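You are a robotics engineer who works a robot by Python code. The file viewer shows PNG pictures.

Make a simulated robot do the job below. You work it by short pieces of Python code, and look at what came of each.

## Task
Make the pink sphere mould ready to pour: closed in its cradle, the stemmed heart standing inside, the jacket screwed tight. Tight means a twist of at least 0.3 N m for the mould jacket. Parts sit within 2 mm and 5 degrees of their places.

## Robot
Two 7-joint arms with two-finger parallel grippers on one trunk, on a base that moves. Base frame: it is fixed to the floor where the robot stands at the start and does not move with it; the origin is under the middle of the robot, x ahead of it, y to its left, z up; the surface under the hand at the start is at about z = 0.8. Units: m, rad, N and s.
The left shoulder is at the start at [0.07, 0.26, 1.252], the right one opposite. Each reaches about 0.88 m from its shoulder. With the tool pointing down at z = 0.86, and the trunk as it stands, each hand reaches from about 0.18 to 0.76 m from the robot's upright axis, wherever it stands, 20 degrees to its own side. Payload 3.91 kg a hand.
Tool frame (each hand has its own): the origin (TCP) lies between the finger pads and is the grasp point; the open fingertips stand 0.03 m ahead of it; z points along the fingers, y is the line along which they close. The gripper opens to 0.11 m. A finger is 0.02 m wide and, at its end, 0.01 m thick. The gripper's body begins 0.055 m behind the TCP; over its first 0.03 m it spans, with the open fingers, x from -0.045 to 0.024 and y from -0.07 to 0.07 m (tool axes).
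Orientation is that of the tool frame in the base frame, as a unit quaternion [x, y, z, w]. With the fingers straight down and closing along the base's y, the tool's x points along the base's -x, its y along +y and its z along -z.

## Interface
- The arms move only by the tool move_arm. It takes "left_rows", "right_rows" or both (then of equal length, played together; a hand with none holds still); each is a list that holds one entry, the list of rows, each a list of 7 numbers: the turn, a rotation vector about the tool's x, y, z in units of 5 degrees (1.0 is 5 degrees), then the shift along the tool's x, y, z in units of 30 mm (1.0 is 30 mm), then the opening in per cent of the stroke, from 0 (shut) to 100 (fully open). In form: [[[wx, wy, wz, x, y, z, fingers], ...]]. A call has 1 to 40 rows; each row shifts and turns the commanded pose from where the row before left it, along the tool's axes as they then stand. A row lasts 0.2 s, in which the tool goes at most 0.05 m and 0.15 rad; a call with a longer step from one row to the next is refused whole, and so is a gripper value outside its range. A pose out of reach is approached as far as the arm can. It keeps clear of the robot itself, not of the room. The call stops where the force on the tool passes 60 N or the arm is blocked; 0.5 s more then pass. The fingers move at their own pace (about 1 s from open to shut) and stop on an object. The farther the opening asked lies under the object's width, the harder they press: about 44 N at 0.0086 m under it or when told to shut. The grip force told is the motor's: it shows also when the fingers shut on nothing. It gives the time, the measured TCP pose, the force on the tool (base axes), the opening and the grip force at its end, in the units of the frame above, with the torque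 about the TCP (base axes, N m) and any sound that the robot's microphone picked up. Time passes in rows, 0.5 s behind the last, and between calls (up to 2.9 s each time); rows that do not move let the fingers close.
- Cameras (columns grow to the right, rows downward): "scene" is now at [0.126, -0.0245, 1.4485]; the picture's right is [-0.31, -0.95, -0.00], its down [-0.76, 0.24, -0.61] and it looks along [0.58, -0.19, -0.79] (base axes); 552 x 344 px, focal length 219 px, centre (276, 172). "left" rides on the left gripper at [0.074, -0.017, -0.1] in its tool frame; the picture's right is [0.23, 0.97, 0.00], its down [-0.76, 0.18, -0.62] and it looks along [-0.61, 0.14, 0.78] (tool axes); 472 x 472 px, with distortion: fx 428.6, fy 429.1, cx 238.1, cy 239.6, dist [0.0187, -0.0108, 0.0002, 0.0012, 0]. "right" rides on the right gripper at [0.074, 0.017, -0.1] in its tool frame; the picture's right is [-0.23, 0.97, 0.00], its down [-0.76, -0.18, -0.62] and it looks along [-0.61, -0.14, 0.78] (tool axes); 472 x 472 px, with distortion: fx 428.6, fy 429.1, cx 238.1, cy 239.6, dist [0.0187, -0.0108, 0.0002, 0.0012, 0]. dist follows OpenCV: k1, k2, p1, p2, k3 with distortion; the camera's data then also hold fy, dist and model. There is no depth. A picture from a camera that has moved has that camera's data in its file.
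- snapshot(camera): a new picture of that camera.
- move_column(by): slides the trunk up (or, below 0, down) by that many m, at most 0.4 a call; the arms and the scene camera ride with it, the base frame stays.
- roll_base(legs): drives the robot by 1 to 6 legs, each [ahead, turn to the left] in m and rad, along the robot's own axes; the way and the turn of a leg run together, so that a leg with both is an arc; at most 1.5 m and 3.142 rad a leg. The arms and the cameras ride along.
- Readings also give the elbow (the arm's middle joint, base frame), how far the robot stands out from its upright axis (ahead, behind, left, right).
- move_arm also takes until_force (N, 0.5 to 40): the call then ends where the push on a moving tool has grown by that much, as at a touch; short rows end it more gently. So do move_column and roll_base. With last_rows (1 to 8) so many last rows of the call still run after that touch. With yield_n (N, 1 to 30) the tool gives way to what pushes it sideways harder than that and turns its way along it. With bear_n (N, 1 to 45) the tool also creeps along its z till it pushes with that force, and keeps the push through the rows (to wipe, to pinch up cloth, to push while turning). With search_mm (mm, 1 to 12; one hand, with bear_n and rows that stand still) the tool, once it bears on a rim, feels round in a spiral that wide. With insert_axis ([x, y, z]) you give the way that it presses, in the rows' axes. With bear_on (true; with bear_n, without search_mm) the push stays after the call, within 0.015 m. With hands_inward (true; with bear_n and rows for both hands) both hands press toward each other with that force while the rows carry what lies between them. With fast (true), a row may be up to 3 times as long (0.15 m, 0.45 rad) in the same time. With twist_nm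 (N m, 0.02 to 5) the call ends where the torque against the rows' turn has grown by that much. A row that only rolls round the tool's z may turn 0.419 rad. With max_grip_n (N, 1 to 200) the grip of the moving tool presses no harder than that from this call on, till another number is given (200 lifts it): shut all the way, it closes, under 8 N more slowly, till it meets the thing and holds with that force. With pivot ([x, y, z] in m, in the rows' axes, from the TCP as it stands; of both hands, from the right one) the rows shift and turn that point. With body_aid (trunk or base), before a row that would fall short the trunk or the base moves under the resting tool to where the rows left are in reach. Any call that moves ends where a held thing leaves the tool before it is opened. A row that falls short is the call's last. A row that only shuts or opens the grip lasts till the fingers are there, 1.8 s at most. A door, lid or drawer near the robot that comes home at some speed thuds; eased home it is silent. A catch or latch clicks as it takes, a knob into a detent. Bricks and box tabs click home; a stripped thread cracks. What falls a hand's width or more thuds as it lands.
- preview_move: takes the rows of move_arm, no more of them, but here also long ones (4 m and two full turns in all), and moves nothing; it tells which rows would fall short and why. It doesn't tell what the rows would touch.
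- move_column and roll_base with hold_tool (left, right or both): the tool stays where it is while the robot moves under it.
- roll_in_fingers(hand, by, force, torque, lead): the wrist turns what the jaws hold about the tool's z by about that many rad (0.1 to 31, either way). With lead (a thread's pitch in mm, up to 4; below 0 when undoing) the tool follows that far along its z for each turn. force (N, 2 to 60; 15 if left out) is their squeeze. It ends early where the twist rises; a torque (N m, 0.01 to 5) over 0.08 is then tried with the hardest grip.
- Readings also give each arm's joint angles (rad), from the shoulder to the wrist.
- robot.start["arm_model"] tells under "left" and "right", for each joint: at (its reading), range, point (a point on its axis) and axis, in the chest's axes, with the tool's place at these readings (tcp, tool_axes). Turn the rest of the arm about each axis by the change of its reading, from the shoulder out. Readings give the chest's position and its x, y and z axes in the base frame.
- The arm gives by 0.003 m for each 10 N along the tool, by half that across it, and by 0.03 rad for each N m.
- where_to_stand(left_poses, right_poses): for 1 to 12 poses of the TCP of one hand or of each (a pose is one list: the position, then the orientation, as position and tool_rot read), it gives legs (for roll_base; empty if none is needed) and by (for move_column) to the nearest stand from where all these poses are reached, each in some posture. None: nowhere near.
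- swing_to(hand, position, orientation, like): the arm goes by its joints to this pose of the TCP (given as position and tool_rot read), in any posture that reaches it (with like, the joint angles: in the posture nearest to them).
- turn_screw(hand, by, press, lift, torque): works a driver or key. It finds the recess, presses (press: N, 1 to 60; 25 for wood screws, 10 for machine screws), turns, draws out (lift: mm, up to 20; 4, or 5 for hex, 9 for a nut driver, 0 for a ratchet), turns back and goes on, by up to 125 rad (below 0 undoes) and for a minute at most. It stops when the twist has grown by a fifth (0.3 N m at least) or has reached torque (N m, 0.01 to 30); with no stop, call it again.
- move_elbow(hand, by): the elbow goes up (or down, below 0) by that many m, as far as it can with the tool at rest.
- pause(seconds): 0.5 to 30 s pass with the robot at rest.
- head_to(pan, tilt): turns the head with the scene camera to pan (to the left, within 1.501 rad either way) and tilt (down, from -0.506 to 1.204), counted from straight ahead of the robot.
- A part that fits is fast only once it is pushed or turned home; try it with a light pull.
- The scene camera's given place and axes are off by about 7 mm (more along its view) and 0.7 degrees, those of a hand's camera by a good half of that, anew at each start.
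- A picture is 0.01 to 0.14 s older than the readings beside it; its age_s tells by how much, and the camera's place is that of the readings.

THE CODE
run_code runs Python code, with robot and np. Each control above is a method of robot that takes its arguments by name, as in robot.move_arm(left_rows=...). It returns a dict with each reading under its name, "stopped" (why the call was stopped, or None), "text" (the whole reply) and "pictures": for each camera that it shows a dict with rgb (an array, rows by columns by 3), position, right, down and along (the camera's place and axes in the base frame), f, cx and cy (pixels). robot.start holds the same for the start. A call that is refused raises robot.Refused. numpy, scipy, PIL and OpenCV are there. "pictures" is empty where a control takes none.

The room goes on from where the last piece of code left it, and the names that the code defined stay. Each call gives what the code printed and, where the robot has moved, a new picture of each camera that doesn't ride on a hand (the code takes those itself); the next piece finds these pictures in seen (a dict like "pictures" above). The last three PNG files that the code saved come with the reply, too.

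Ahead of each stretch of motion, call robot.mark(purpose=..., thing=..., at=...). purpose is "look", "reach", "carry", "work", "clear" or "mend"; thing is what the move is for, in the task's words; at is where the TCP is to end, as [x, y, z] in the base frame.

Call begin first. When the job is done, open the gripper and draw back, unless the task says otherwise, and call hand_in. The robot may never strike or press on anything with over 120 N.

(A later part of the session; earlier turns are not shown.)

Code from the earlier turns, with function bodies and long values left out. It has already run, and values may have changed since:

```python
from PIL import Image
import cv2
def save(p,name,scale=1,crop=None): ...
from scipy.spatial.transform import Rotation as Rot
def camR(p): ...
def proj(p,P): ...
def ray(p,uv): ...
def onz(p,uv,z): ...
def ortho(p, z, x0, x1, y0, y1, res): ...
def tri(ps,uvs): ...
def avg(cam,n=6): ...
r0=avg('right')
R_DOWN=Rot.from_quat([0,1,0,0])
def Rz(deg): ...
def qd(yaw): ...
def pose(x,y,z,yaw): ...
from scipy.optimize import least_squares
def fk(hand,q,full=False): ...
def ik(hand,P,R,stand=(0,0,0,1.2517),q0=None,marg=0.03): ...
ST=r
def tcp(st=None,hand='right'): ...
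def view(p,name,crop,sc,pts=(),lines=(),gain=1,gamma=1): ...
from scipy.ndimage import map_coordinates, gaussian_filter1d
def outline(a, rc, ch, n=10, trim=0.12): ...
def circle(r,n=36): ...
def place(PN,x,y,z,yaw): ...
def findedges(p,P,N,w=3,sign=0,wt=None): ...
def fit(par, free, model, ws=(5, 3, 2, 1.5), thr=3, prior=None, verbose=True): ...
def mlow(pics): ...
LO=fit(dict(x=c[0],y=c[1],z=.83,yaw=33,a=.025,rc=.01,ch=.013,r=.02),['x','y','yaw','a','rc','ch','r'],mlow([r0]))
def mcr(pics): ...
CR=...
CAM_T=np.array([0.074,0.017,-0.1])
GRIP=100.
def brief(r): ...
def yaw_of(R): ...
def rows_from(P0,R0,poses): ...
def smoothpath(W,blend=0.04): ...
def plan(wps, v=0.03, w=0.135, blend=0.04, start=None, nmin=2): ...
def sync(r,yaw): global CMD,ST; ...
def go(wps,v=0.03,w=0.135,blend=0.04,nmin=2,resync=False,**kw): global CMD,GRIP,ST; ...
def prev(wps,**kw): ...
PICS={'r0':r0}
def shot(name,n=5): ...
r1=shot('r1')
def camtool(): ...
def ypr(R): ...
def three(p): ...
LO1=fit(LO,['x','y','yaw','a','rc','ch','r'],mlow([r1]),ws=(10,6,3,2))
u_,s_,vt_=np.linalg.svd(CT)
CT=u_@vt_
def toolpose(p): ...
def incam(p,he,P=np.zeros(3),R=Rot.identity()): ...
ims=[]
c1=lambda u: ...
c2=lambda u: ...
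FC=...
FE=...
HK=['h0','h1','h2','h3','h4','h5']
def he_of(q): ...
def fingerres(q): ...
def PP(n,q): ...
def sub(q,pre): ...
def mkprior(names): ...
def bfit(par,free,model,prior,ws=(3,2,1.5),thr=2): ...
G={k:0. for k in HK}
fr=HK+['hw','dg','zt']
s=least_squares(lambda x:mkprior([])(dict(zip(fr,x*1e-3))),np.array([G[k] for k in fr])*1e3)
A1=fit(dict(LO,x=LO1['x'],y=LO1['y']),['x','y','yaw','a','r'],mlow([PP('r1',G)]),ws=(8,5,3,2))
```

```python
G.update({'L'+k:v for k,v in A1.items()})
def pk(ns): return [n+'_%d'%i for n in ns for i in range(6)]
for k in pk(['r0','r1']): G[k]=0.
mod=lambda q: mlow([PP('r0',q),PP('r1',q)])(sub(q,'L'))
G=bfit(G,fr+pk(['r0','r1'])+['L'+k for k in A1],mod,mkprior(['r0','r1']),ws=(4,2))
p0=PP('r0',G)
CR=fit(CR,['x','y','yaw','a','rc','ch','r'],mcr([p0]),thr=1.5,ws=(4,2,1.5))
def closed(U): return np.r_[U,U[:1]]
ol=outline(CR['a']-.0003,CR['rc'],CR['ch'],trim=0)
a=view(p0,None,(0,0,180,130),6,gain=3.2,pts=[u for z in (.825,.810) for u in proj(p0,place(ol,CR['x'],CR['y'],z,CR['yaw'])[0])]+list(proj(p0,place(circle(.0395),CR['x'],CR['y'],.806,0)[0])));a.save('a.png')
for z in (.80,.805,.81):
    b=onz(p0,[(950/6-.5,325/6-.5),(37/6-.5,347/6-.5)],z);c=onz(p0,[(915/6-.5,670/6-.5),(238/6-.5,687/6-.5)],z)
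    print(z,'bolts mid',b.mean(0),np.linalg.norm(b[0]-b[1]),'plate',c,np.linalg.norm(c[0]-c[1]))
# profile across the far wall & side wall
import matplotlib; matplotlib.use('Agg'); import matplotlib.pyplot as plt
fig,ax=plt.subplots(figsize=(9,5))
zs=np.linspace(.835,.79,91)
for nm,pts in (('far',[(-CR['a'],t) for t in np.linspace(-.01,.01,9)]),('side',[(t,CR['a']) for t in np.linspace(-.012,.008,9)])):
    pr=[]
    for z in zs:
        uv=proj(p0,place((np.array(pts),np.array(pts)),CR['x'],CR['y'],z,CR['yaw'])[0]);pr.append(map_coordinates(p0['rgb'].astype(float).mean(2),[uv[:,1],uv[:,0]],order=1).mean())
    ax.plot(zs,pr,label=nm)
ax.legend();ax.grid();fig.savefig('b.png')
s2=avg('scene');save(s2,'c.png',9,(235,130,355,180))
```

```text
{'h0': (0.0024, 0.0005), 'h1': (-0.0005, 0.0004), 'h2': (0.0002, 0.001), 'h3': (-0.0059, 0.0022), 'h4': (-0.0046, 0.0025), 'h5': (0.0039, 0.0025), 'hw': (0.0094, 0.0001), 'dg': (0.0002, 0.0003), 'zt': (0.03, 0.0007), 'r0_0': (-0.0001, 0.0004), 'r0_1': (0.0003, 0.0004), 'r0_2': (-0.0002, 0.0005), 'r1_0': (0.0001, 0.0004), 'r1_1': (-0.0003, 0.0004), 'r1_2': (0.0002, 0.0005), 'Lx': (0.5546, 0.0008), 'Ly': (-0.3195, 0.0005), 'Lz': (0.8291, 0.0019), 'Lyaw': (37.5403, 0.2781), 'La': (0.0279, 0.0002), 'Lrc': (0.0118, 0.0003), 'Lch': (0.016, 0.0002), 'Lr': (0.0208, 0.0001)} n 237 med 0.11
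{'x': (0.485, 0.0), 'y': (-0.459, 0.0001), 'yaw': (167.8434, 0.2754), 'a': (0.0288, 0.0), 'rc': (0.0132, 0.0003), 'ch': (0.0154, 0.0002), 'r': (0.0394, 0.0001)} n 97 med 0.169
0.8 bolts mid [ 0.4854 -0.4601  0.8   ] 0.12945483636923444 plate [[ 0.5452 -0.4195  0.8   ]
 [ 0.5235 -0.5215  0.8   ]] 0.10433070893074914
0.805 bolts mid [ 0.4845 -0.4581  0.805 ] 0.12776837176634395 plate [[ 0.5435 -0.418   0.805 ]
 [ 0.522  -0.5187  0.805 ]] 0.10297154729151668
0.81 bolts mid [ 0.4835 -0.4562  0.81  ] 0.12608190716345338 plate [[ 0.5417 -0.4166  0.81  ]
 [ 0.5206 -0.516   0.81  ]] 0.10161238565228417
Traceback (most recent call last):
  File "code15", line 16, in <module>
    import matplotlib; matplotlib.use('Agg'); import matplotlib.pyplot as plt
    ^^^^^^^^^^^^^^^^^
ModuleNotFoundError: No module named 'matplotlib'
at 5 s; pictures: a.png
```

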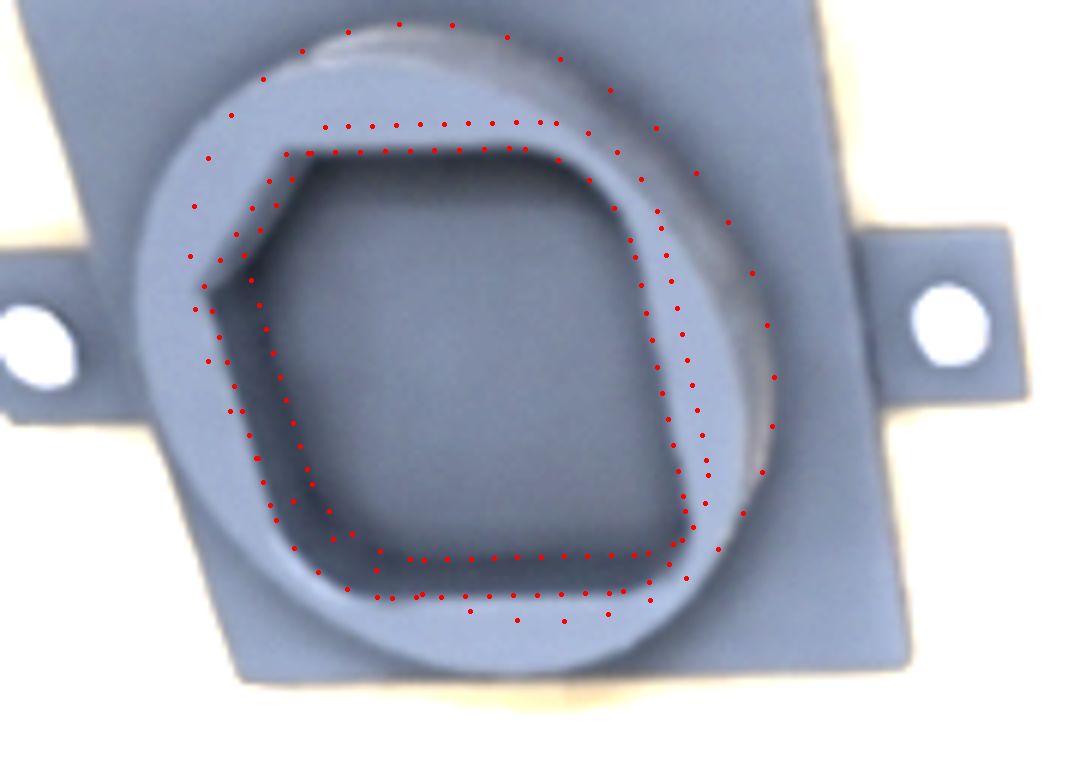

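```python
zs=np.linspace(.828,.80,15)
for nm,pts in (('far',[(-CR['a'],t) for t in np.linspace(-.01,.01,9)]),('side',[(t,CR['a']) for t in np.linspace(-.012,.008,9)])):
    pr=[]
    for z in zs:
        uv=proj(p0,place((np.array(pts),np.array(pts)),CR['x'],CR['y'],z,CR['yaw'])[0]);pr.append(map_coordinates(p0['rgb'].astype(float).mean(2),[uv[:,1],uv[:,0]],order=1).mean())
    print(nm,np.round(pr,1))
print(zs)
def here(name):
    # take the best estimate of the present pose as the start of the next rows
    global CMD
    P,R=PICS[name]['tp'];y=yaw_of(R);y=CMD[2]+((y-CMD[2]+180)%360-180);CMD=(P,R,y)
def shot(name,n=5):
    p=avg('right',n);p['st']=ST;p['cmd']=CMD;p['tp']=toolpose(p);PICS[name]=p;three(p);print(' best',p['tp'][0],ypr(p['tp'][1]));return p
here('r1')
robot.mark(purpose="reach",thing="lower mould half",at=[0.5546,-0.3195,0.85])
r=go([(0.5546,-0.3193,0.90,37.55,70),(0.5546,-0.3193,0.850,37.55,68)],v=0.025)
r2=shot('r2');save(r2,'r.png',2)
```

```text
far [59.1 52.4 41.1 31.7 28.2 26.9 26.  25.2 24.6 24.9 26.7 29.2 31.  32.3 33.4]
side [55.9 49.  36.3 27.6 25.4 24.6 23.4 22.1 21.1 21.4 23.3 25.6 27.4 28.9 30.4]
[0.828 0.826 0.824 0.822 0.82  0.818 0.816 0.814 0.812 0.81  0.808 0.806 0.804 0.802 0.8  ]
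t 7.1 stopped: None
 P [ 0.5554 -0.3172  0.8494] ypr [37.7  -0.04  0.11] F [-0.6, -0.3, 0.2] M [0.02, 0.02, 0.01] gap 0.0741 gf 0.0
 q [1.621, 0.565, -2.22, 1.492, -0.951, 0.091, 1.855] chest [0.0005, -0.0004, 1.2503]
  right joints allow a turn about the tool's z of [1.222, -4.887]
 read [ 0.5554 -0.3172  0.8494] [37.7  -0.04  0.11] 
 cam  [ 0.5543 -0.3179  0.8495] [37.7  -0.17  0.1 ] 
 fk   [ 0.555  -0.3178  0.8499] [37.65 -0.05  0.17] chest [0.0005, -0.0004, 1.2503] 
 cmd  [ 0.5546 -0.3193  0.85  ]
 best [ 0.5549 -0.3176  0.8496] [37.69 -0.09  0.13]
at 7 s; pictures: scene, r.png
```

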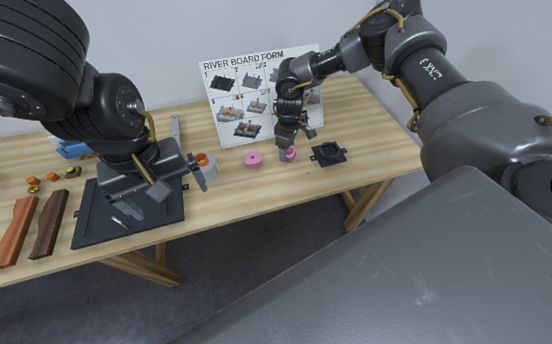

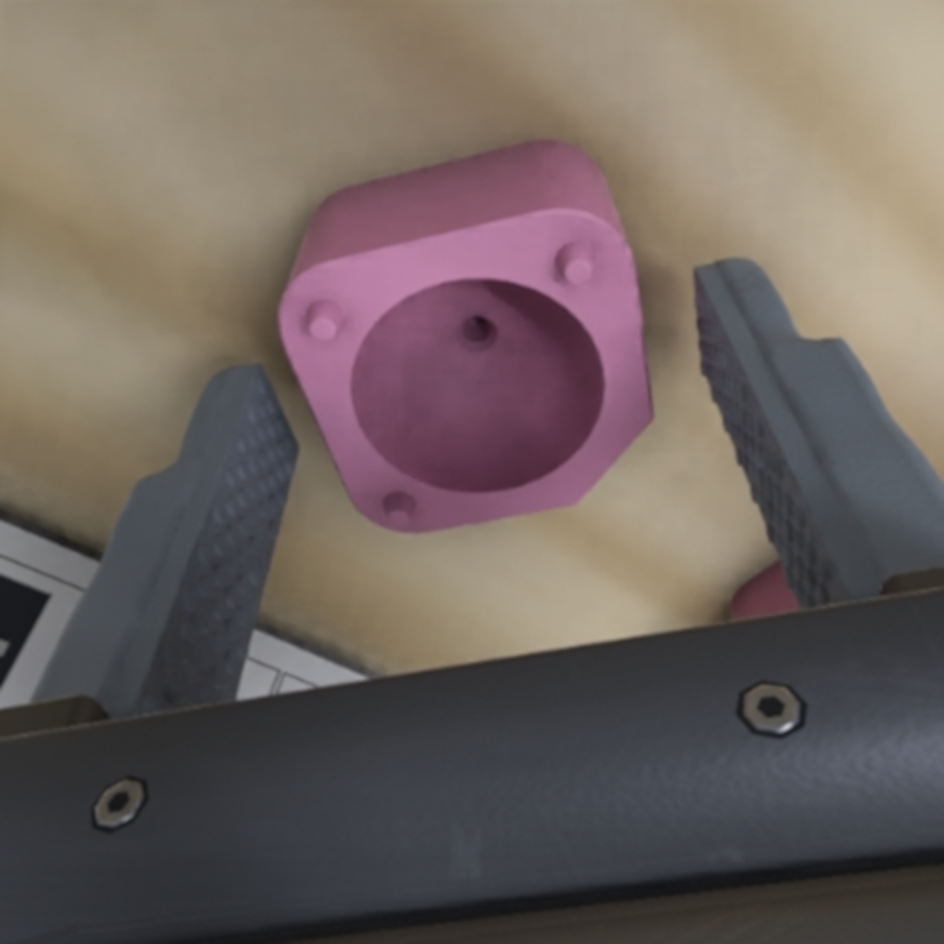

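```python
for k in pk(['r2']): G[k]=0.
A2=fit(sub(G,'L'),['x','y','yaw','z'],mlow([PP('r2',G)]),ws=(8,5,3,2))
def bottom(p,q,zk='zb'):
    P,N=place(outline(q['a'],q['rc'],q['ch']),q['x'],q['y'],q[zk],q['yaw']);return P,N
G['Lzb']=0.80
def visible(n,pre):
    P,N=bottom(None,sub(G,pre));d=PP(n,G)['position']-P;d/=np.linalg.norm(d,axis=1,keepdims=True);return (d*N).sum(1)>0.2
ns=['r0','r1','r2'];VIS={n:visible(n,'L') for n in ns}
def mod(q):
    out=[];L=sub(q,'L');P,N=bottom(None,L)
    for n in ['r0','r1','r2']:
        p=PP(n,q);out+=mlow([p])(L);out.append((p,P[VIS[n]],N[VIS[n]],0))
    return out
FREE=fr+pk(ns)+['L'+k for k in A1]+['Lzb']
G=bfit(G,FREE,mod,mkprior(ns),ws=(6,3,2))
p2=PP('r2',G)
view(p2,'r.png',(110,50,390,290),4,[u for p,P,N,s in mod(G)[-3:] for u in proj(p,P)])
P,R=r2['tp'];print('half in tool',R.inv().apply(np.array([G['Lx'],G['Ly'],G['Lz']])-P))
print('hole',tri([PP(n,G) for n in ns],[(205+505/9-.5,45+492/9-.5),(160+494/6-.5,10+481/6-.5),(478/2-.5,332/2-.5)]))
```

```text
{'x': (0.5548, 0.0001), 'y': (-0.3184, 0.0), 'yaw': (37.5925, 0.1475), 'z': (0.8295, 0.0001)} n 97 med 0.419
{'h0': (0.0026, 0.0005), 'h1': (-0.0006, 0.0004), 'h2': (0.0001, 0.0009), 'h3': (-0.0067, 0.0018), 'h4': (-0.0055, 0.0018), 'h5': (0.0032, 0.0023), 'hw': (0.0094, 0.0001), 'dg': (0.0002, 0.0003), 'zt': (0.03, 0.0007), 'r0_0': (-0.0001, 0.0004), 'r0_1': (0.0005, 0.0004), 'r0_2': (-0.0002, 0.0005), 'r1_0': (0.0002, 0.0003), 'r1_1': (0.0001, 0.0003), 'r1_2': (0.0003, 0.0004), 'r2_0': (-0.0, 0.0004), 'r2_1': (-0.0006, 0.0004), 'r2_2': (-0.0, 0.0004), 'Lx': (0.5544, 0.0006), 'Ly': (-0.3191, 0.0004), 'Lz': (0.8299, 0.0012), 'Lyaw': (37.6823, 0.1898), 'La': (0.0279, 0.0001), 'Lrc': (0.0119, 0.0002), 'Lch': (0.016, 0.0001), 'Lr': (0.0208, 0.0001), 'Lzb': (0.7988, 0.0014)} n 369 med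 0.116
half in tool [ 0.0013 -0.001   0.0197]
hole (array([ 0.5545, -0.319 ,  0.8093]), [np.float64(0.0001413135953118821), np.float64(0.00021784020289788785), np.float64(0.0001448063066993094)])
at 7 s; pictures: r.png
```

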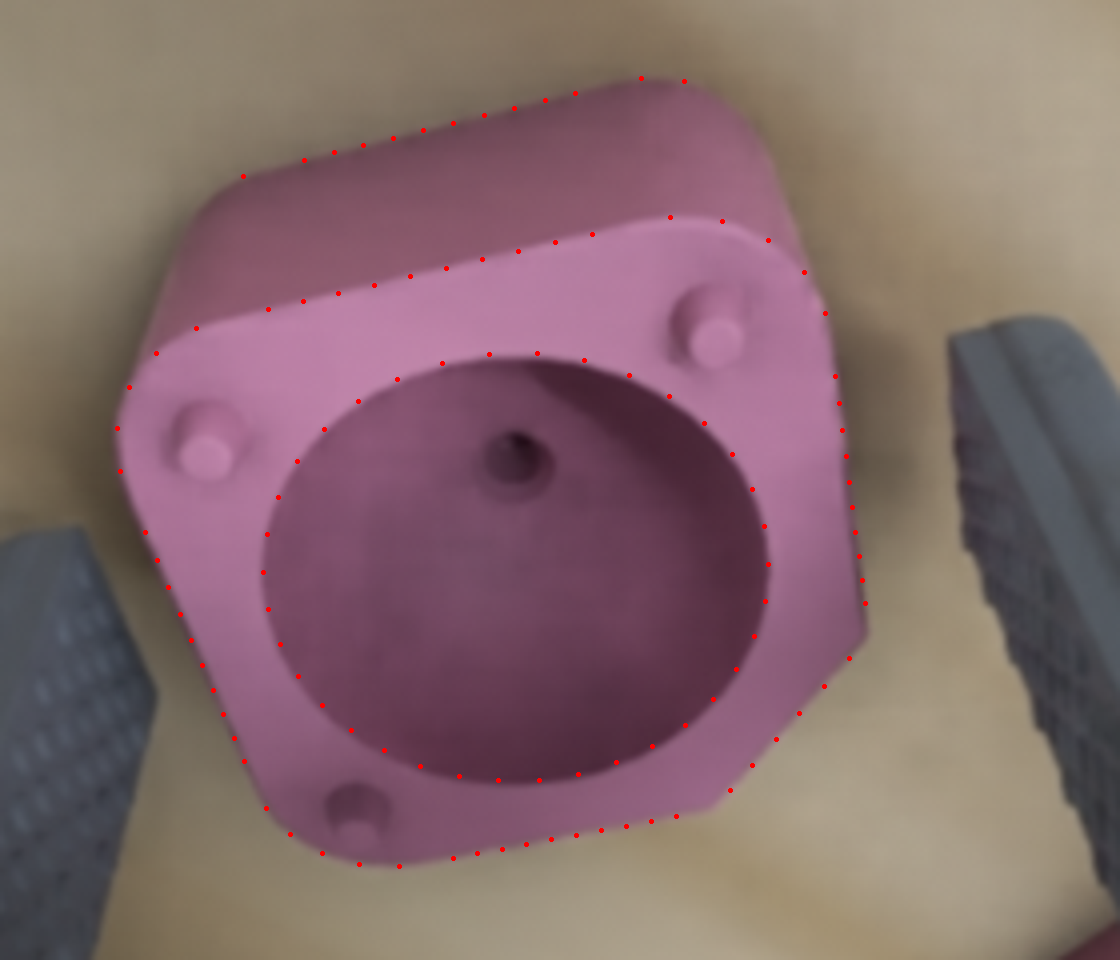

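```python
def grip(g,**kw):
    global GRIP,ST
    r=robot.move_arm(right_rows=[[[0,0,0,0,0,0,float(g)]]],**kw);GRIP=float(g);ST=r;brief(r);return r
here('r2')
r=grip(0,max_grip_n=20)
r3=shot('r3');save(r3,'a.png',1.5)
if 0.05<r['right_finger_gap']<0.058:
    robot.mark(purpose="carry",thing="lower mould half",at=[0.4845,-0.458,0.864])
    r=go([(0.5549,-0.3178,0.925,45,0),(0.4845,-0.458,0.925,160,0),(0.4845,-0.458,0.90,167.9,0)],blend=0.045)
    r4=shot('r4');save(r4,'r.png',2)
```

```text
t 8.7 stopped: None
 P [ 0.5554 -0.3172  0.8498] ypr [37.7  -0.07  0.22] F [-0.7, 0.5, -0.2] M [0.01, 0.0, 0.01] gap 0.0559 gf 16.8
 q [1.623, 0.567, -2.218, 1.492, -0.951, 0.091, 1.854] chest [0.0004, -0.0003, 1.2503]
  left_mean force [-0.01, 0.0, 0.11]
  right_mean force [-0.12, 0.01, 0.31]
  right joints allow a turn about the tool's z of [1.222, -4.887]
 read [ 0.5554 -0.3172  0.8498] [37.7  -0.07  0.22] 
 cam  [ 0.5543 -0.3179  0.8499] [37.7  -0.19  0.15] 
 fk   [ 0.556  -0.3179  0.8513] [37.6  -0.26  0.14] chest [0.0004, -0.0003, 1.2503] 
 cmd  [ 0.5549 -0.3176  0.8496]
 best [ 0.5552 -0.3177  0.8503] [37.67 -0.17  0.17]
t 13.1 stopped: None
 P [ 0.4846 -0.4591  0.9008] ypr [167.71  -0.01  -0.11] F [-0.7, 0.6, -0.9] M [-0.01, 0.02, -0.03] gap 0.0559 gf 16.6
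 q [1.744, 0.988, -2.169, 1.696, -1.108, 0.04, -0.668] chest [0.0011, 0.0007, 1.248]
  right joints allow a turn about the tool's z of [3.665, -2.443]
 read [ 0.4846 -0.4591  0.9008] [167.71  -0.01  -0.11] 
 cam  [ 0.4834 -0.46    0.9009] [167.88   0.01  -0.17] 
 fk   [ 0.4852 -0.4581  0.9011] [167.74   0.06  -0.09] chest [0.0011, 0.0007, 1.248] 
 cmd  [ 0.4845 -0.458   0.9   ]
 best [ 0.4844 -0.4591  0.9009] [167.77   0.02  -0.13]
at 13 s; pictures: scene, a.png, r.png
```

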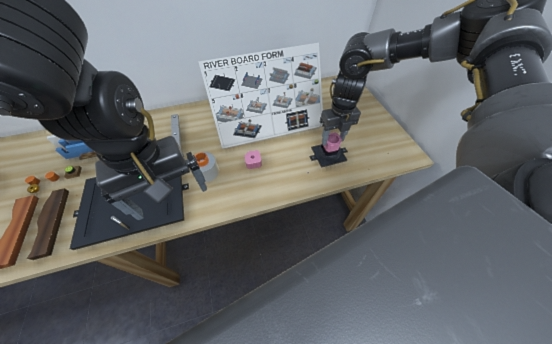

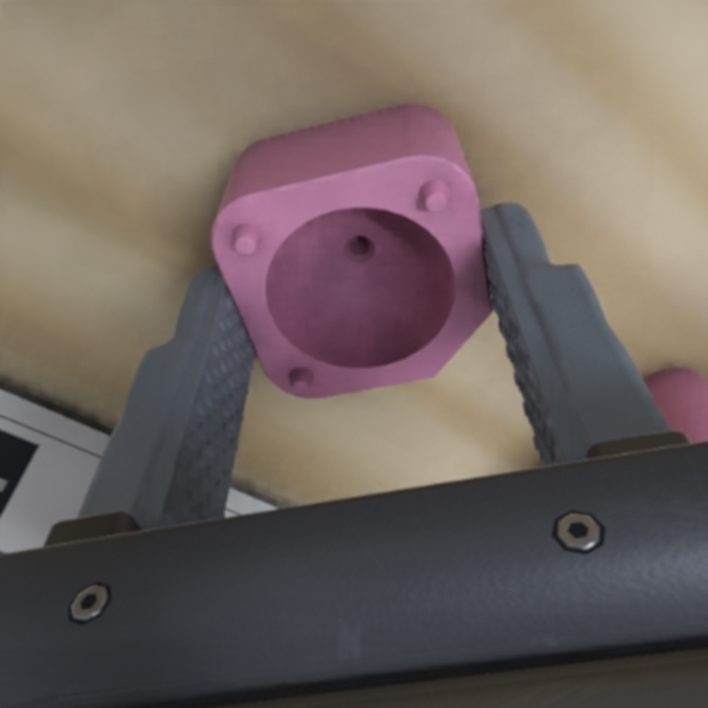

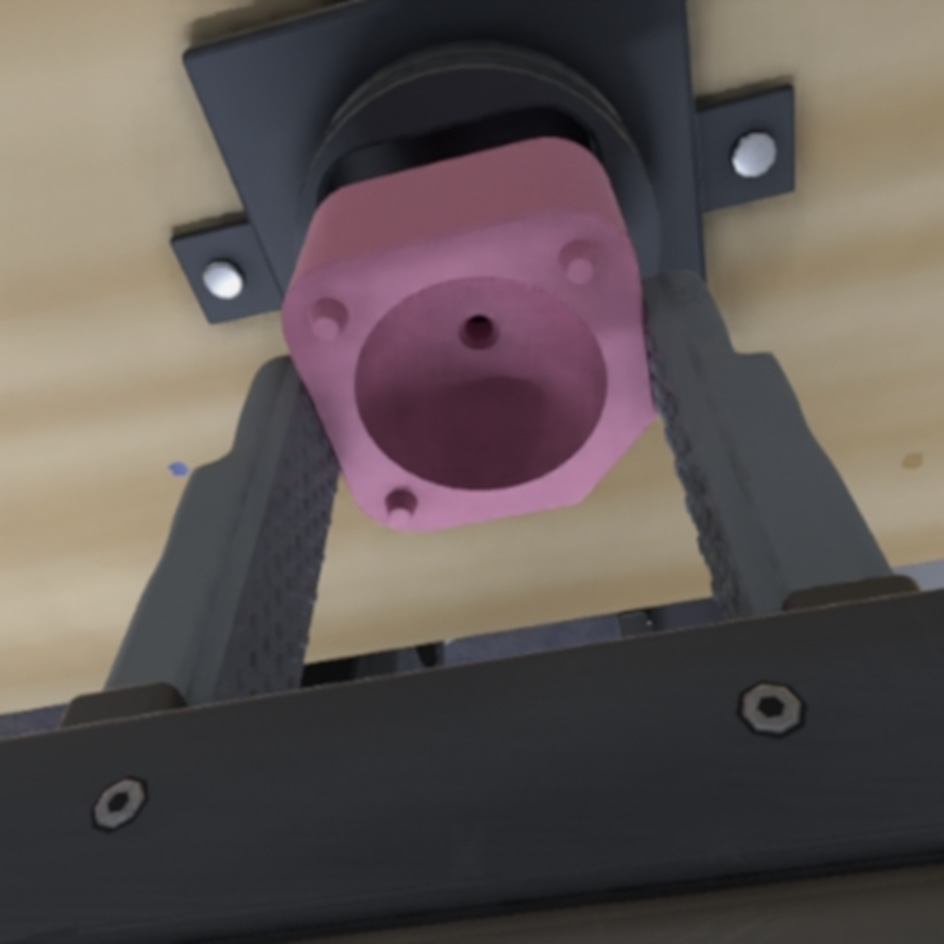

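```python
def segs(lst):
    P=[];N=[]
    for A,B,m,n in lst:
        for t in np.linspace(.1,.9,m): P.append(np.array(A)+(np.array(B)-np.array(A))*t);N.append(n)
    return np.array(P,float),np.array(N,float)
def cradle_parts(q):
    b,t,tw=q['b'],q['t'],q['tw'];pl=lambda PN,z:place(PN,q['x'],q['y'],z,q['yaw'])
    plate=segs([((s*b,-b),(s*b,b),12,(s,0)) for s in (1,-1)]+[((u*(tw+.002),s*b),(u*b,s*b),6,(0,s)) for s in (1,-1) for u in (1,-1)])
    tabs=segs([((-tw,s*t),(tw,s*t),5,(0,s)) for s in (1,-1)]+[((u*tw,s*(b+.004)),(u*tw,s*t),4,(u,0)) for s in (1,-1) for u in (1,-1)])
    cP,cN=circle(q['rb'],10);bolts=(np.r_[cP+[0,q['yb']],cP-[0,q['yb']]],np.r_[cN,cN])
    return [(*pl(outline(q['a'],q['rc'],q['ch']),q['z']),1),(*pl(circle(q['r'],48),q['z']),0),(*pl(plate,q['zp']),1),(*pl(tabs,q['ztab']),1),(*pl(bolts,q['zbolt']),-1)]
def occl_mask(p,polys):
    m=np.zeros(p['rgb'].shape[:2],np.uint8)
    for pl in polys: cv2.fillPoly(m,[np.array(pl,np.int32)//2],1)
    rgb=p['rgb'].astype(int);pink=((rgb[...,0]-rgb[...,1])>18)&((rgb[...,2]-rgb[...,1])>4)
    m|=pink.astype(np.uint8);return cv2.dilate(m,np.ones((9,9),np.uint8))>0
def unocc(p,P,mask):
    uv=np.round(proj(p,P)).astype(int);ins=(uv>=3).all(1)&(uv<469).all(1);uv=np.clip(uv,0,471);return ins&~mask[uv[:,1],uv[:,0]]
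for k in pk(['r4']): G[k]=0.
p0=PP('r0',G);p4=PP('r4',G)
b1=tri([p0,p4],[(950/6-.5,325/6-.5),(223/2-.5,280/2-.5)]);b2=tri([p0,p4],[(37/6-.5,347/6-.5),(754/2-.5,154/2-.5)]);print(b1,b2,(b1[0]+b2[0])/2)
print('plate corner',tri([p0,p4],[(915/6-.5,670/6-.5),(184/2-.5,55/2-.5)]))
print('tab corners',tri([p0,p4],[(1030/6-.5,402/6-.5),(171/2-.5,240/2-.5)]),tri([p0,p4],[(1012/6-.5,226/6-.5),(211/2-.5,324/2-.5)]))
C=dict(CR,x=(b1[0]+b2[0])[0]/2,y=(b1[0]+b2[0])[1]/2,b=.0515,t=.076,tw=.013,rb=.0055,yb=.064,zp=.806,ztab=.803,zbolt=b1[0][2],z=.825)
view(p4,'r.png',(60,0,420,200),3.5,[u for P,N,s in cradle_parts(C) for u in proj(p4,P)],gamma=.6)
```

```text
(array([ 0.4979, -0.3954,  0.805 ]), [np.float64(0.000199326799737878), np.float64(0.0001993267997378118)]) (array([ 0.4712, -0.5205,  0.8049]), [np.float64(0.0003266418766084602), np.float64(0.00032664187660846265)]) [ 0.4845 -0.458   0.8049]
plate corner (array([ 0.5432, -0.418 ,  0.8046]), [np.float64(0.0006471952017980168), np.float64(0.0006471952017978892)])
tab corners (array([ 0.511 , -0.3887,  0.8017]), [np.float64(0.0003340915279930468), np.float64(0.0003340915279929415)]) (array([ 0.4883, -0.3835,  0.8017]), [np.float64(0.0003702565732979806), np.float64(0.0003702565732981289)])
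at 13 s; pictures: r.png
```

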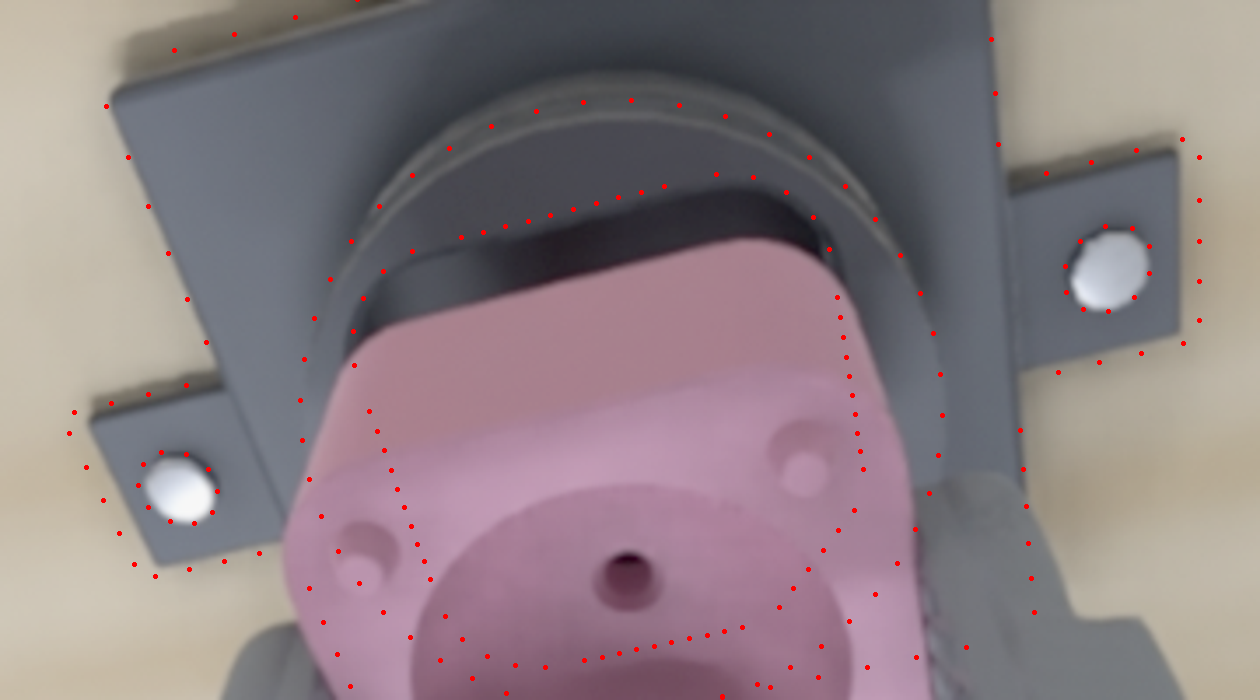

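```python
C.update(z=.827,b=.051,t=.0745,tw=.012,zp=.805,ztab=.802,r=.039,a=.0286)
G.update({'C'+k:v for k,v in C.items()})
m4=occl_mask(r4,[[(640,268),(705,268),(900,600),(640,600)],[(255,352),(340,352),(340,700),(100,700)]])
CV={'r0':[unocc(p0,P,np.zeros((472,472),bool)) for P,N,s in cradle_parts(C)],'r4':[unocc(p4,P,m4) for P,N,s in cradle_parts(C)]}
def modC(q,names=None):
    out=[];parts=cradle_parts(sub(q,'C'))
    for n in (names or CV):
        p=PP(n,q);out+=[(p,P[v],N[v],s) for (P,N,s),v in zip(parts,CV[n]) if v.any()]
    return out
ns=['r0','r1','r2','r4']
FREE=fr+pk(ns)+['L'+k for k in A1]+['Lzb']+['C'+k for k in C]
G=bfit(G,FREE,lambda q:mod(q)+modC(q),mkprior(ns),ws=(3,2))
p4=PP('r4',G)
# held half, in the tool frame with tilt
def held_model(p,vis,rsign=1):
    def m(q):
        T=Rot.from_rotvec([q['tx'],q['ty'],0]);c=np.array([q['x'],q['y'],q['z']]);ol=outline(q['a'],q['rc'],q['ch']);out=[]
        for PN,dz,sg,v in ((ol,0,0,slice(None)),(circle(q['r']),0,rsign,slice(None)),(ol,-q['H'],0,vis)):
            P,N=place(PN,0,0,dz,q['yaw']);out.append((p,(T.apply(P)+c)[v],T.apply(N)[v],sg))
        return out
    return m
def TP(n):
    P,R=PICS[n]['tp'];d=np.array([G.get(n+'_%d'%i,0) for i in range(6)]);return P+d[:3],Rot.from_rotvec(d[3:])*R
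P,R=TP('r4');c=P+R.apply([.0013,0,.02])
H=dict(sub(G,'L'),x=c[0],y=c[1],z=c[2],yaw=167.8,tx=0.,ty=0.,H=G['Lz']-G['Lzb'])
hm=held_model(p4,VIS['r2']);H=fit(H,['x','y','z','yaw','tx','ty'],hm,ws=(4,2,1.5))
print('tcp',P,ypr(R),'half in tool',R.inv().apply(np.array([H['x'],H['y'],H['z']])-P))
view(p4,'r.png',(60,0,420,280),3.5,[u for p,P_,N,s in modC(G,['r4'])+hm(H) for u in proj(p4,P_)],gamma=.6)
```

```text
{'h0': (0.0028, 0.0004), 'h1': (-0.0006, 0.0003), 'h2': (-0.0001, 0.0008), 'h3': (-0.0067, 0.0013), 'h4': (-0.006, 0.0016), 'h5': (0.0034, 0.0022), 'hw': (0.0094, 0.0001), 'dg': (0.0003, 0.0002), 'zt': (0.03, 0.0007), 'r0_0': (-0.0003, 0.0004), 'r0_1': (0.0003, 0.0004), 'r0_2': (-0.0002, 0.0004), 'r1_0': (0.0002, 0.0003), 'r1_1': (0.0, 0.0003), 'r1_2': (0.0003, 0.0004), 'r2_0': (-0.0, 0.0003), 'r2_1': (-0.0006, 0.0003), 'r2_2': (-0.0, 0.0004), 'r4_0': (0.0002, 0.0004), 'r4_1': (0.0002, 0.0004), 'r4_2': (-0.0001, 0.0004), 'Lx': (0.5543, 0.0004), 'Ly': (-0.3192, 0.0003), 'Lz': (0.8301, 0.0012), 'Lyaw': (37.6737, 0.185), 'La': (0.0279, 0.0001), 'Lrc': (0.0119, 0.0002), 'Lch': (0.016, 0.0001), 'Lr': (0.0208, 0.0001), 'Lzb': (0.7991, 0.0013), 'Cx': (0.4845, 0.0004), 'Cy': (-0.4579, 0.0004), 'Cz': (0.8274, 0.0011), 'Cyaw': (167.9005, 0.1336), 'Ca': (0.0286, 0.0001), 'Crc': (0.0129, 0.0004), 'Cch': (0.0153, 0.0003), 'Cr': (0.0392, 0.0001), 'Cb': (0.0522, 0.0002), 'Ct': (0.0741, 0.0002), 'Ctw': (0.0123, 0.0001), 'Crb': (0.0047, 0.0001), 'Cyb': (0.0641, 0.0002), 'Czp': (0.8039, 0.0011), 'Cztab': (0.8015, 0.0011), 'Czbolt': (0.8053, 0.0011)} n 641 med 0.114
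{'x': (0.4853, 0.0), 'y': (-0.4589, 0.0), 'z': (0.8813, 0.0001), 'yaw': (167.9276, 0.1452), 'tx': (-0.0029, 0.0035), 'ty': (-0.0258, 0.002)} n 109 med 0.376
tcp [ 0.4846 -0.4589  0.9009] [167.78   0.01  -0.13] half in tool [ 0.0007 -0.0001  0.0195]
at 13 s; pictures: r.png
```

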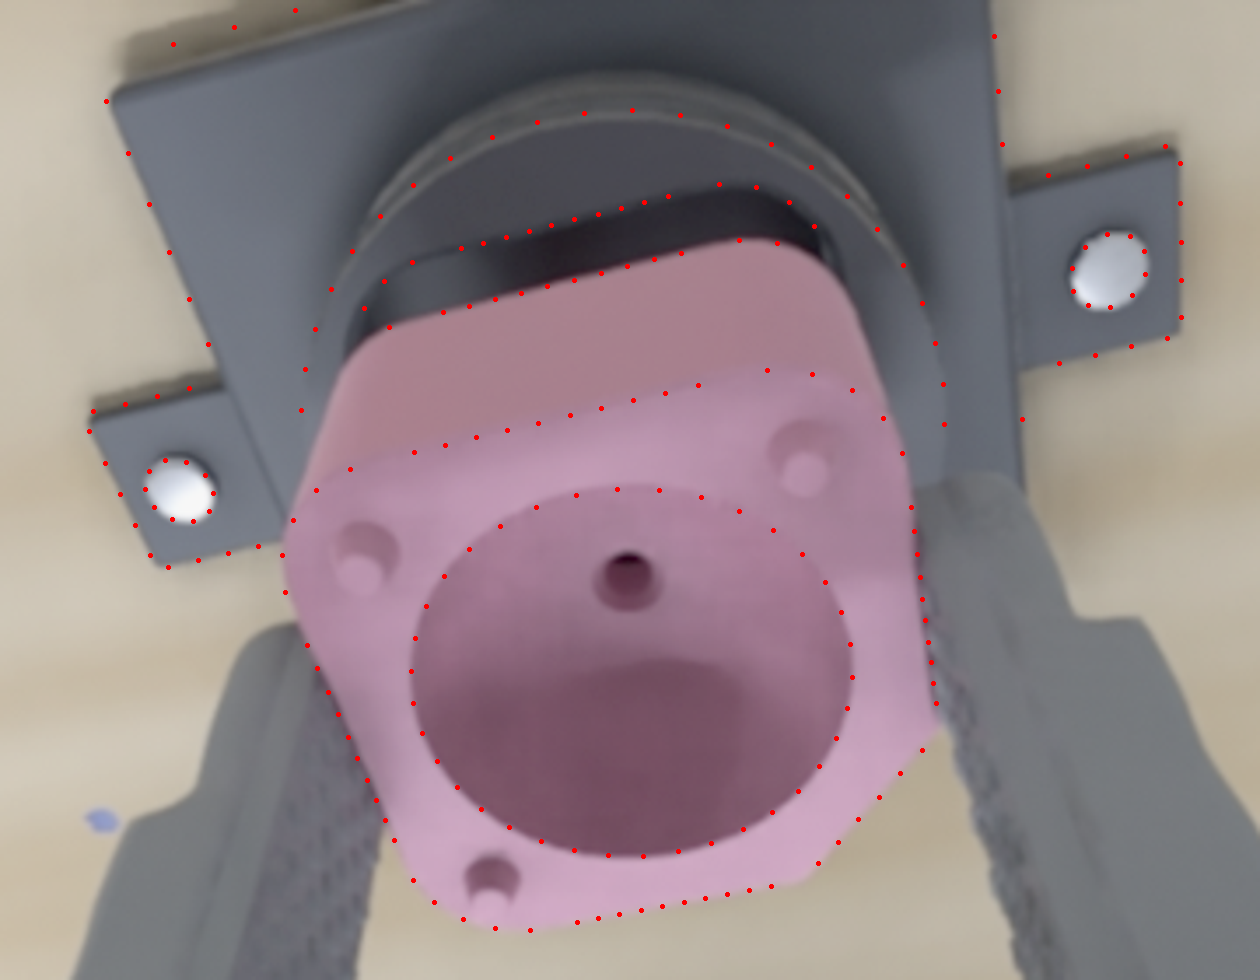

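```python
hm=held_model(p4,VIS['r2'],0);H=fit(dict(H,tx=0,ty=0),['x','y','z','yaw','tx','ty'],hm,ws=(4,2,1.5));H=fit(dict(H,tx=0,ty=0),['x','y','z','yaw'],hm,ws=(2,1.5))
d=np.array([G['Cx']-H['x'],G['Cy']-H['y']]);print('delta',d)
def steps(ds,g=None,dyaw=None,**kw):
    # ds: list of base-frame shifts, one a row
    global CMD,ST,GRIP
    P,R,y=CMD;poses=[];Pn=P.copy();Rn=R
    for i,dd in enumerate(ds):
        Pn=Pn+np.array(dd,float)
        if dyaw is not None: Rn=Rz(dyaw[i])*Rn;y+=dyaw[i]
        poses.append((Pn,Rn,GRIP if g is None else (g[i] if np.ndim(g) else g)))
    r=robot.move_arm(right_rows=[rows_from(P,R,poses)],**kw);GRIP=float(poses[-1][2]);sync(r,y);brief(r);return r
here('r4')
ds=[(d[0]*.4,d[1]*.4,-.003),(d[0]*.4,d[1]*.4,-.005),(d[0]*.2,d[1]*.2,-.005),(0,0,-.004)]+[(0,0,-.0025)]*7+[(0,0,-.0015)]*7
r=steps(ds,until_force=5)
r5=shot('r5');save(r5,'r.png',2)
```

```text
{'x': (0.4853, 0.0), 'y': (-0.4589, 0.0), 'z': (0.8813, 0.0001), 'yaw': (167.9278, 0.1452), 'tx': (-0.0029, 0.0035), 'ty': (-0.0258, 0.002)} n 109 med 0.377
{'x': (0.4854, 0.0001), 'y': (-0.4588, 0.0), 'z': (0.8809, 0.0001), 'yaw': (167.7154, 0.2385)} n 105 med 0.559
delta [-0.0009  0.001 ]
t 16.7 stopped: stopped in row 16 (right hand): the force on the tool changed by as much as was asked; the commanded pose now lies on the row's line, as far along as the tool got
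 P [ 0.4837 -0.4581  0.8613] ypr [167.71  -0.24  -0.09] F [-0.5, 0.6, -1.0] M [-0.02, 0.07, 0.04] gap 0.0559 gf 16.8
 q [1.648, 0.965, -2.171, 1.646, -1.033, 0.007, -0.688] chest [0.0007, 0.0005, 1.248]
  right joints allow a turn about the tool's z of [3.84, -2.443]
  stopped in row 16 (right hand) the force on the tool changed by as much as was asked; the commanded pose now lies on the row's line, as far along as the tool got
 read [ 0.4837 -0.4581  0.8613] [167.71  -0.24  -0.09] 
 cam  [ 0.4826 -0.4591  0.8622] [167.72  -0.15  -0.08] 
 fk   [ 0.4837 -0.4573  0.8626] [167.77  -0.08  -0.03] chest [0.0007, 0.0005, 1.248] 
 cmd  [ 0.4837 -0.4581  0.8613]
 best [ 0.4833 -0.4582  0.862 ] [167.73  -0.16  -0.07]
at 17 s; pictures: scene, r.png
```

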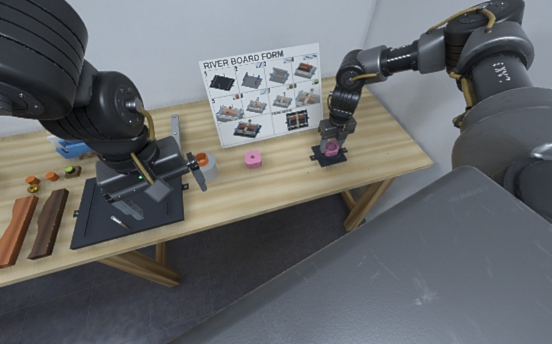

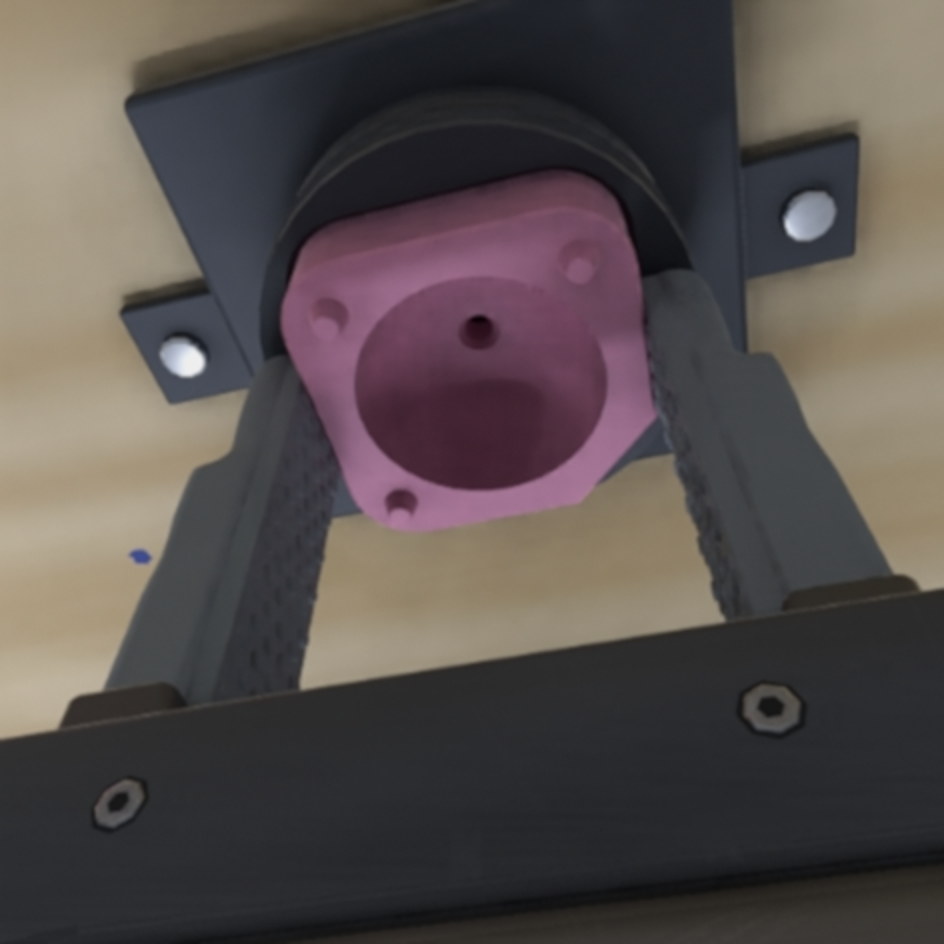

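```python
robot.mark(purpose="work",thing="lower mould half",at=[0.4835,-0.458,0.861])
r=steps([(0,0,0)]*4,bear_n=10)
r6=shot('r6');save(r6,'r.png',2)
```

```text
t 17.7 stopped: None
 P [ 0.4837 -0.4579  0.8611] ypr [167.71   0.01   0.11] F [-1.9, -1.6, 9.9] M [-0.11, 0.14, 0.06] gap 0.0559 gf 16.9
 q [1.644, 0.962, -2.169, 1.641, -1.033, 0.007, -0.688] chest [-0.0019, 0.0004, 1.2478]
  left_mean force [0.06, -0.01, -0.07]
  right_mean force [-0.88, -1.12, 6.93]
  right joints allow a turn about the tool's z of [3.84, -2.443]
 read [ 0.4837 -0.4579  0.8611] [167.71   0.01   0.11] 
 cam  [ 0.4838 -0.4585  0.8601] [167.76   0.06   0.06] 
 fk   [ 0.4821 -0.4577  0.8621] [167.69  -0.05   0.06] chest [-0.0019, 0.0004, 1.2478] 
 cmd  [ 0.4837 -0.4579  0.8611]
 best [ 0.4832 -0.458   0.8611] [167.72   0.01   0.08]
at 18 s; pictures: scene, r.png
```

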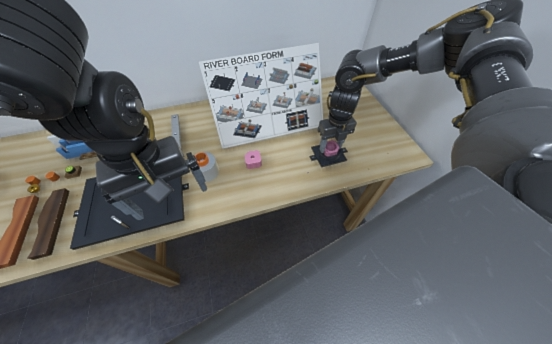

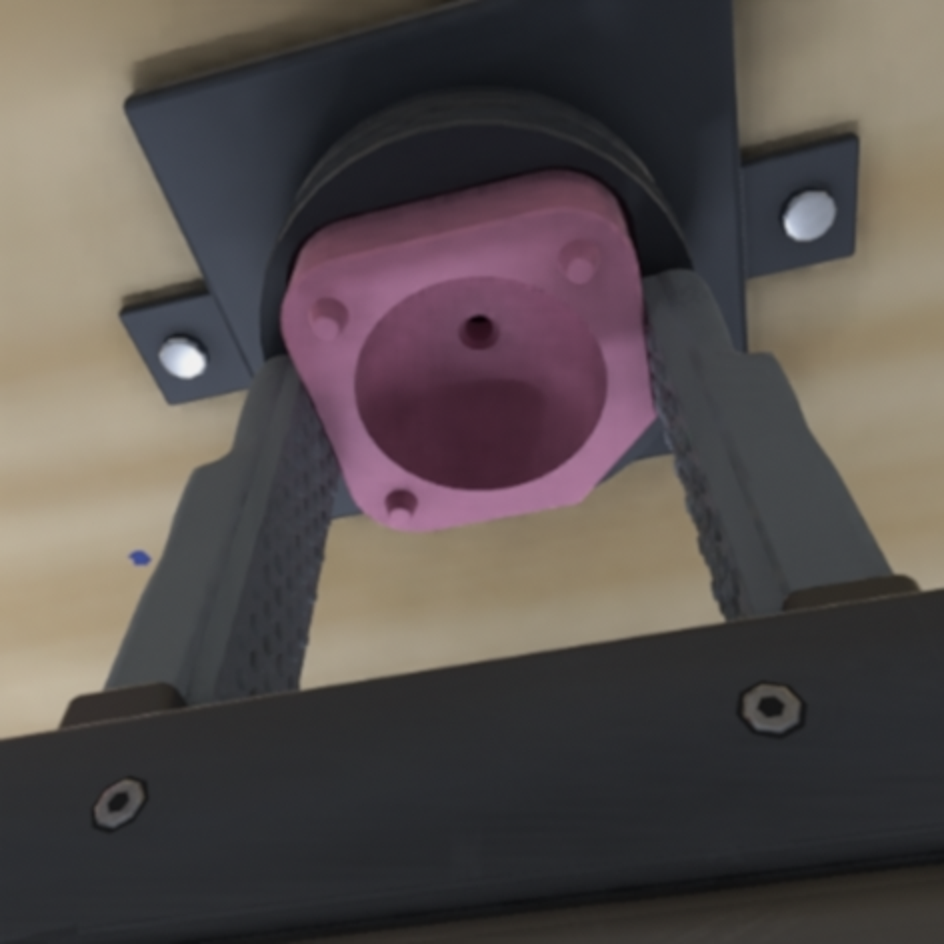

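```python
for st in [(0.24,0.057,0.5,1.25),(0.2,0.04,0.45,1.25)]:
    for z in (.86,1.0):
        q,e=ik('right',(.84,.21,z),qd(30),st,q0=ST['right_joint angles']);print(st,z,q.round(2),round(e,4))
here('r6')
robot.mark(purpose="clear",thing="lower mould half",at=[0.4835,-0.458,0.93])
r=grip(64)
r7=shot('r7');save(r7,'a.png',1.5)
here('r7')
wp=[(0.4835,-0.458,0.885,167.8,64),(0.4835,-0.458,0.95,155,60),(0.585,-0.15,1.0,0,50)]
prev(wp)
robot.mark(purpose="reach",thing="stemmed heart",at=[0.84,0.21,0.88])
r=go(wp,w=0.142,v=0.035)
r8=shot('r8');save(r8,'r.png',2)
```

```text
(0.24, 0.057, 0.5, 1.25) 0.86 [ 1.51  0.2  -1.98  1.17 -1.16  0.11  2.56] 0.0
(0.24, 0.057, 0.5, 1.25) 1.0 [ 1.77  0.24 -1.93  1.34 -1.31  0.26  2.64] 0.0
(0.2, 0.04, 0.45, 1.25) 0.86 [ 1.54 -0.03 -2.27  0.81 -1.01  0.44  2.48] 0.0
(0.2, 0.04, 0.45, 1.25) 1.0 [ 1.79  0.03 -2.15  0.99 -1.2   0.5   2.48] 0.0
t 19.5 stopped: None
 P [ 0.484  -0.4584  0.861 ] ypr [167.71  -0.1    0.13] F [-0.5, -0.3, 0.6] M [0.04, -0.03, -0.02] gap 0.0708 gf 0.1
 q [1.646, 0.963, -2.169, 1.644, -1.035, 0.005, -0.688] chest [0.0015, -0.0005, 1.2472]
  left_mean force [-0.18, -0.01, 0.25]
  right_mean force [-0.43, 0.38, 0.64]
  right joints allow a turn about the tool's z of [3.84, -2.443]
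 read [ 0.484  -0.4584  0.861 ] [167.71  -0.1    0.13] 
 cam  [ 0.4841 -0.4591  0.86  ] [167.81   0.     0.06] 
 fk   [ 0.4849 -0.4583  0.8613] [167.78  -0.05   0.1 ] chest [0.0015, -0.0005, 1.2472] 
 cmd  [ 0.4832 -0.458   0.8611]
 best [ 0.4843 -0.4586  0.8608] [167.77  -0.05   0.1 ]
25 every row is in reach
t 24.7 stopped: None
 P [ 0.5847 -0.1497  0.9975] ypr [-0.11  0.11 -0.11] F [-0.3, 0.2, -0.3] M [-0.01, -0.01, 0.0] gap 0.0558 gf 0.0
 q [1.81, 0.25, -1.983, 1.436, -1.255, 0.276, 2.756] chest [0.0015, -0.0002, 1.2474]
  right joints allow a turn about the tool's z of [0.349, -5.934]
 read [ 0.5847 -0.1497  0.9975] [-0.11  0.11 -0.11] 
 cam  [ 0.5853 -0.15    0.9981] [-0.13  0.02 -0.05] 
 fk   [ 0.586  -0.1499  0.9978] [-0.21  0.06 -0.17] chest [0.0015, -0.0002, 1.2474] 
 cmd  [ 0.585 -0.15   1.   ]
 best [ 0.5853 -0.1498  0.9978] [-0.15  0.07 -0.11]
at 25 s; pictures: scene, a.png, r.png
```

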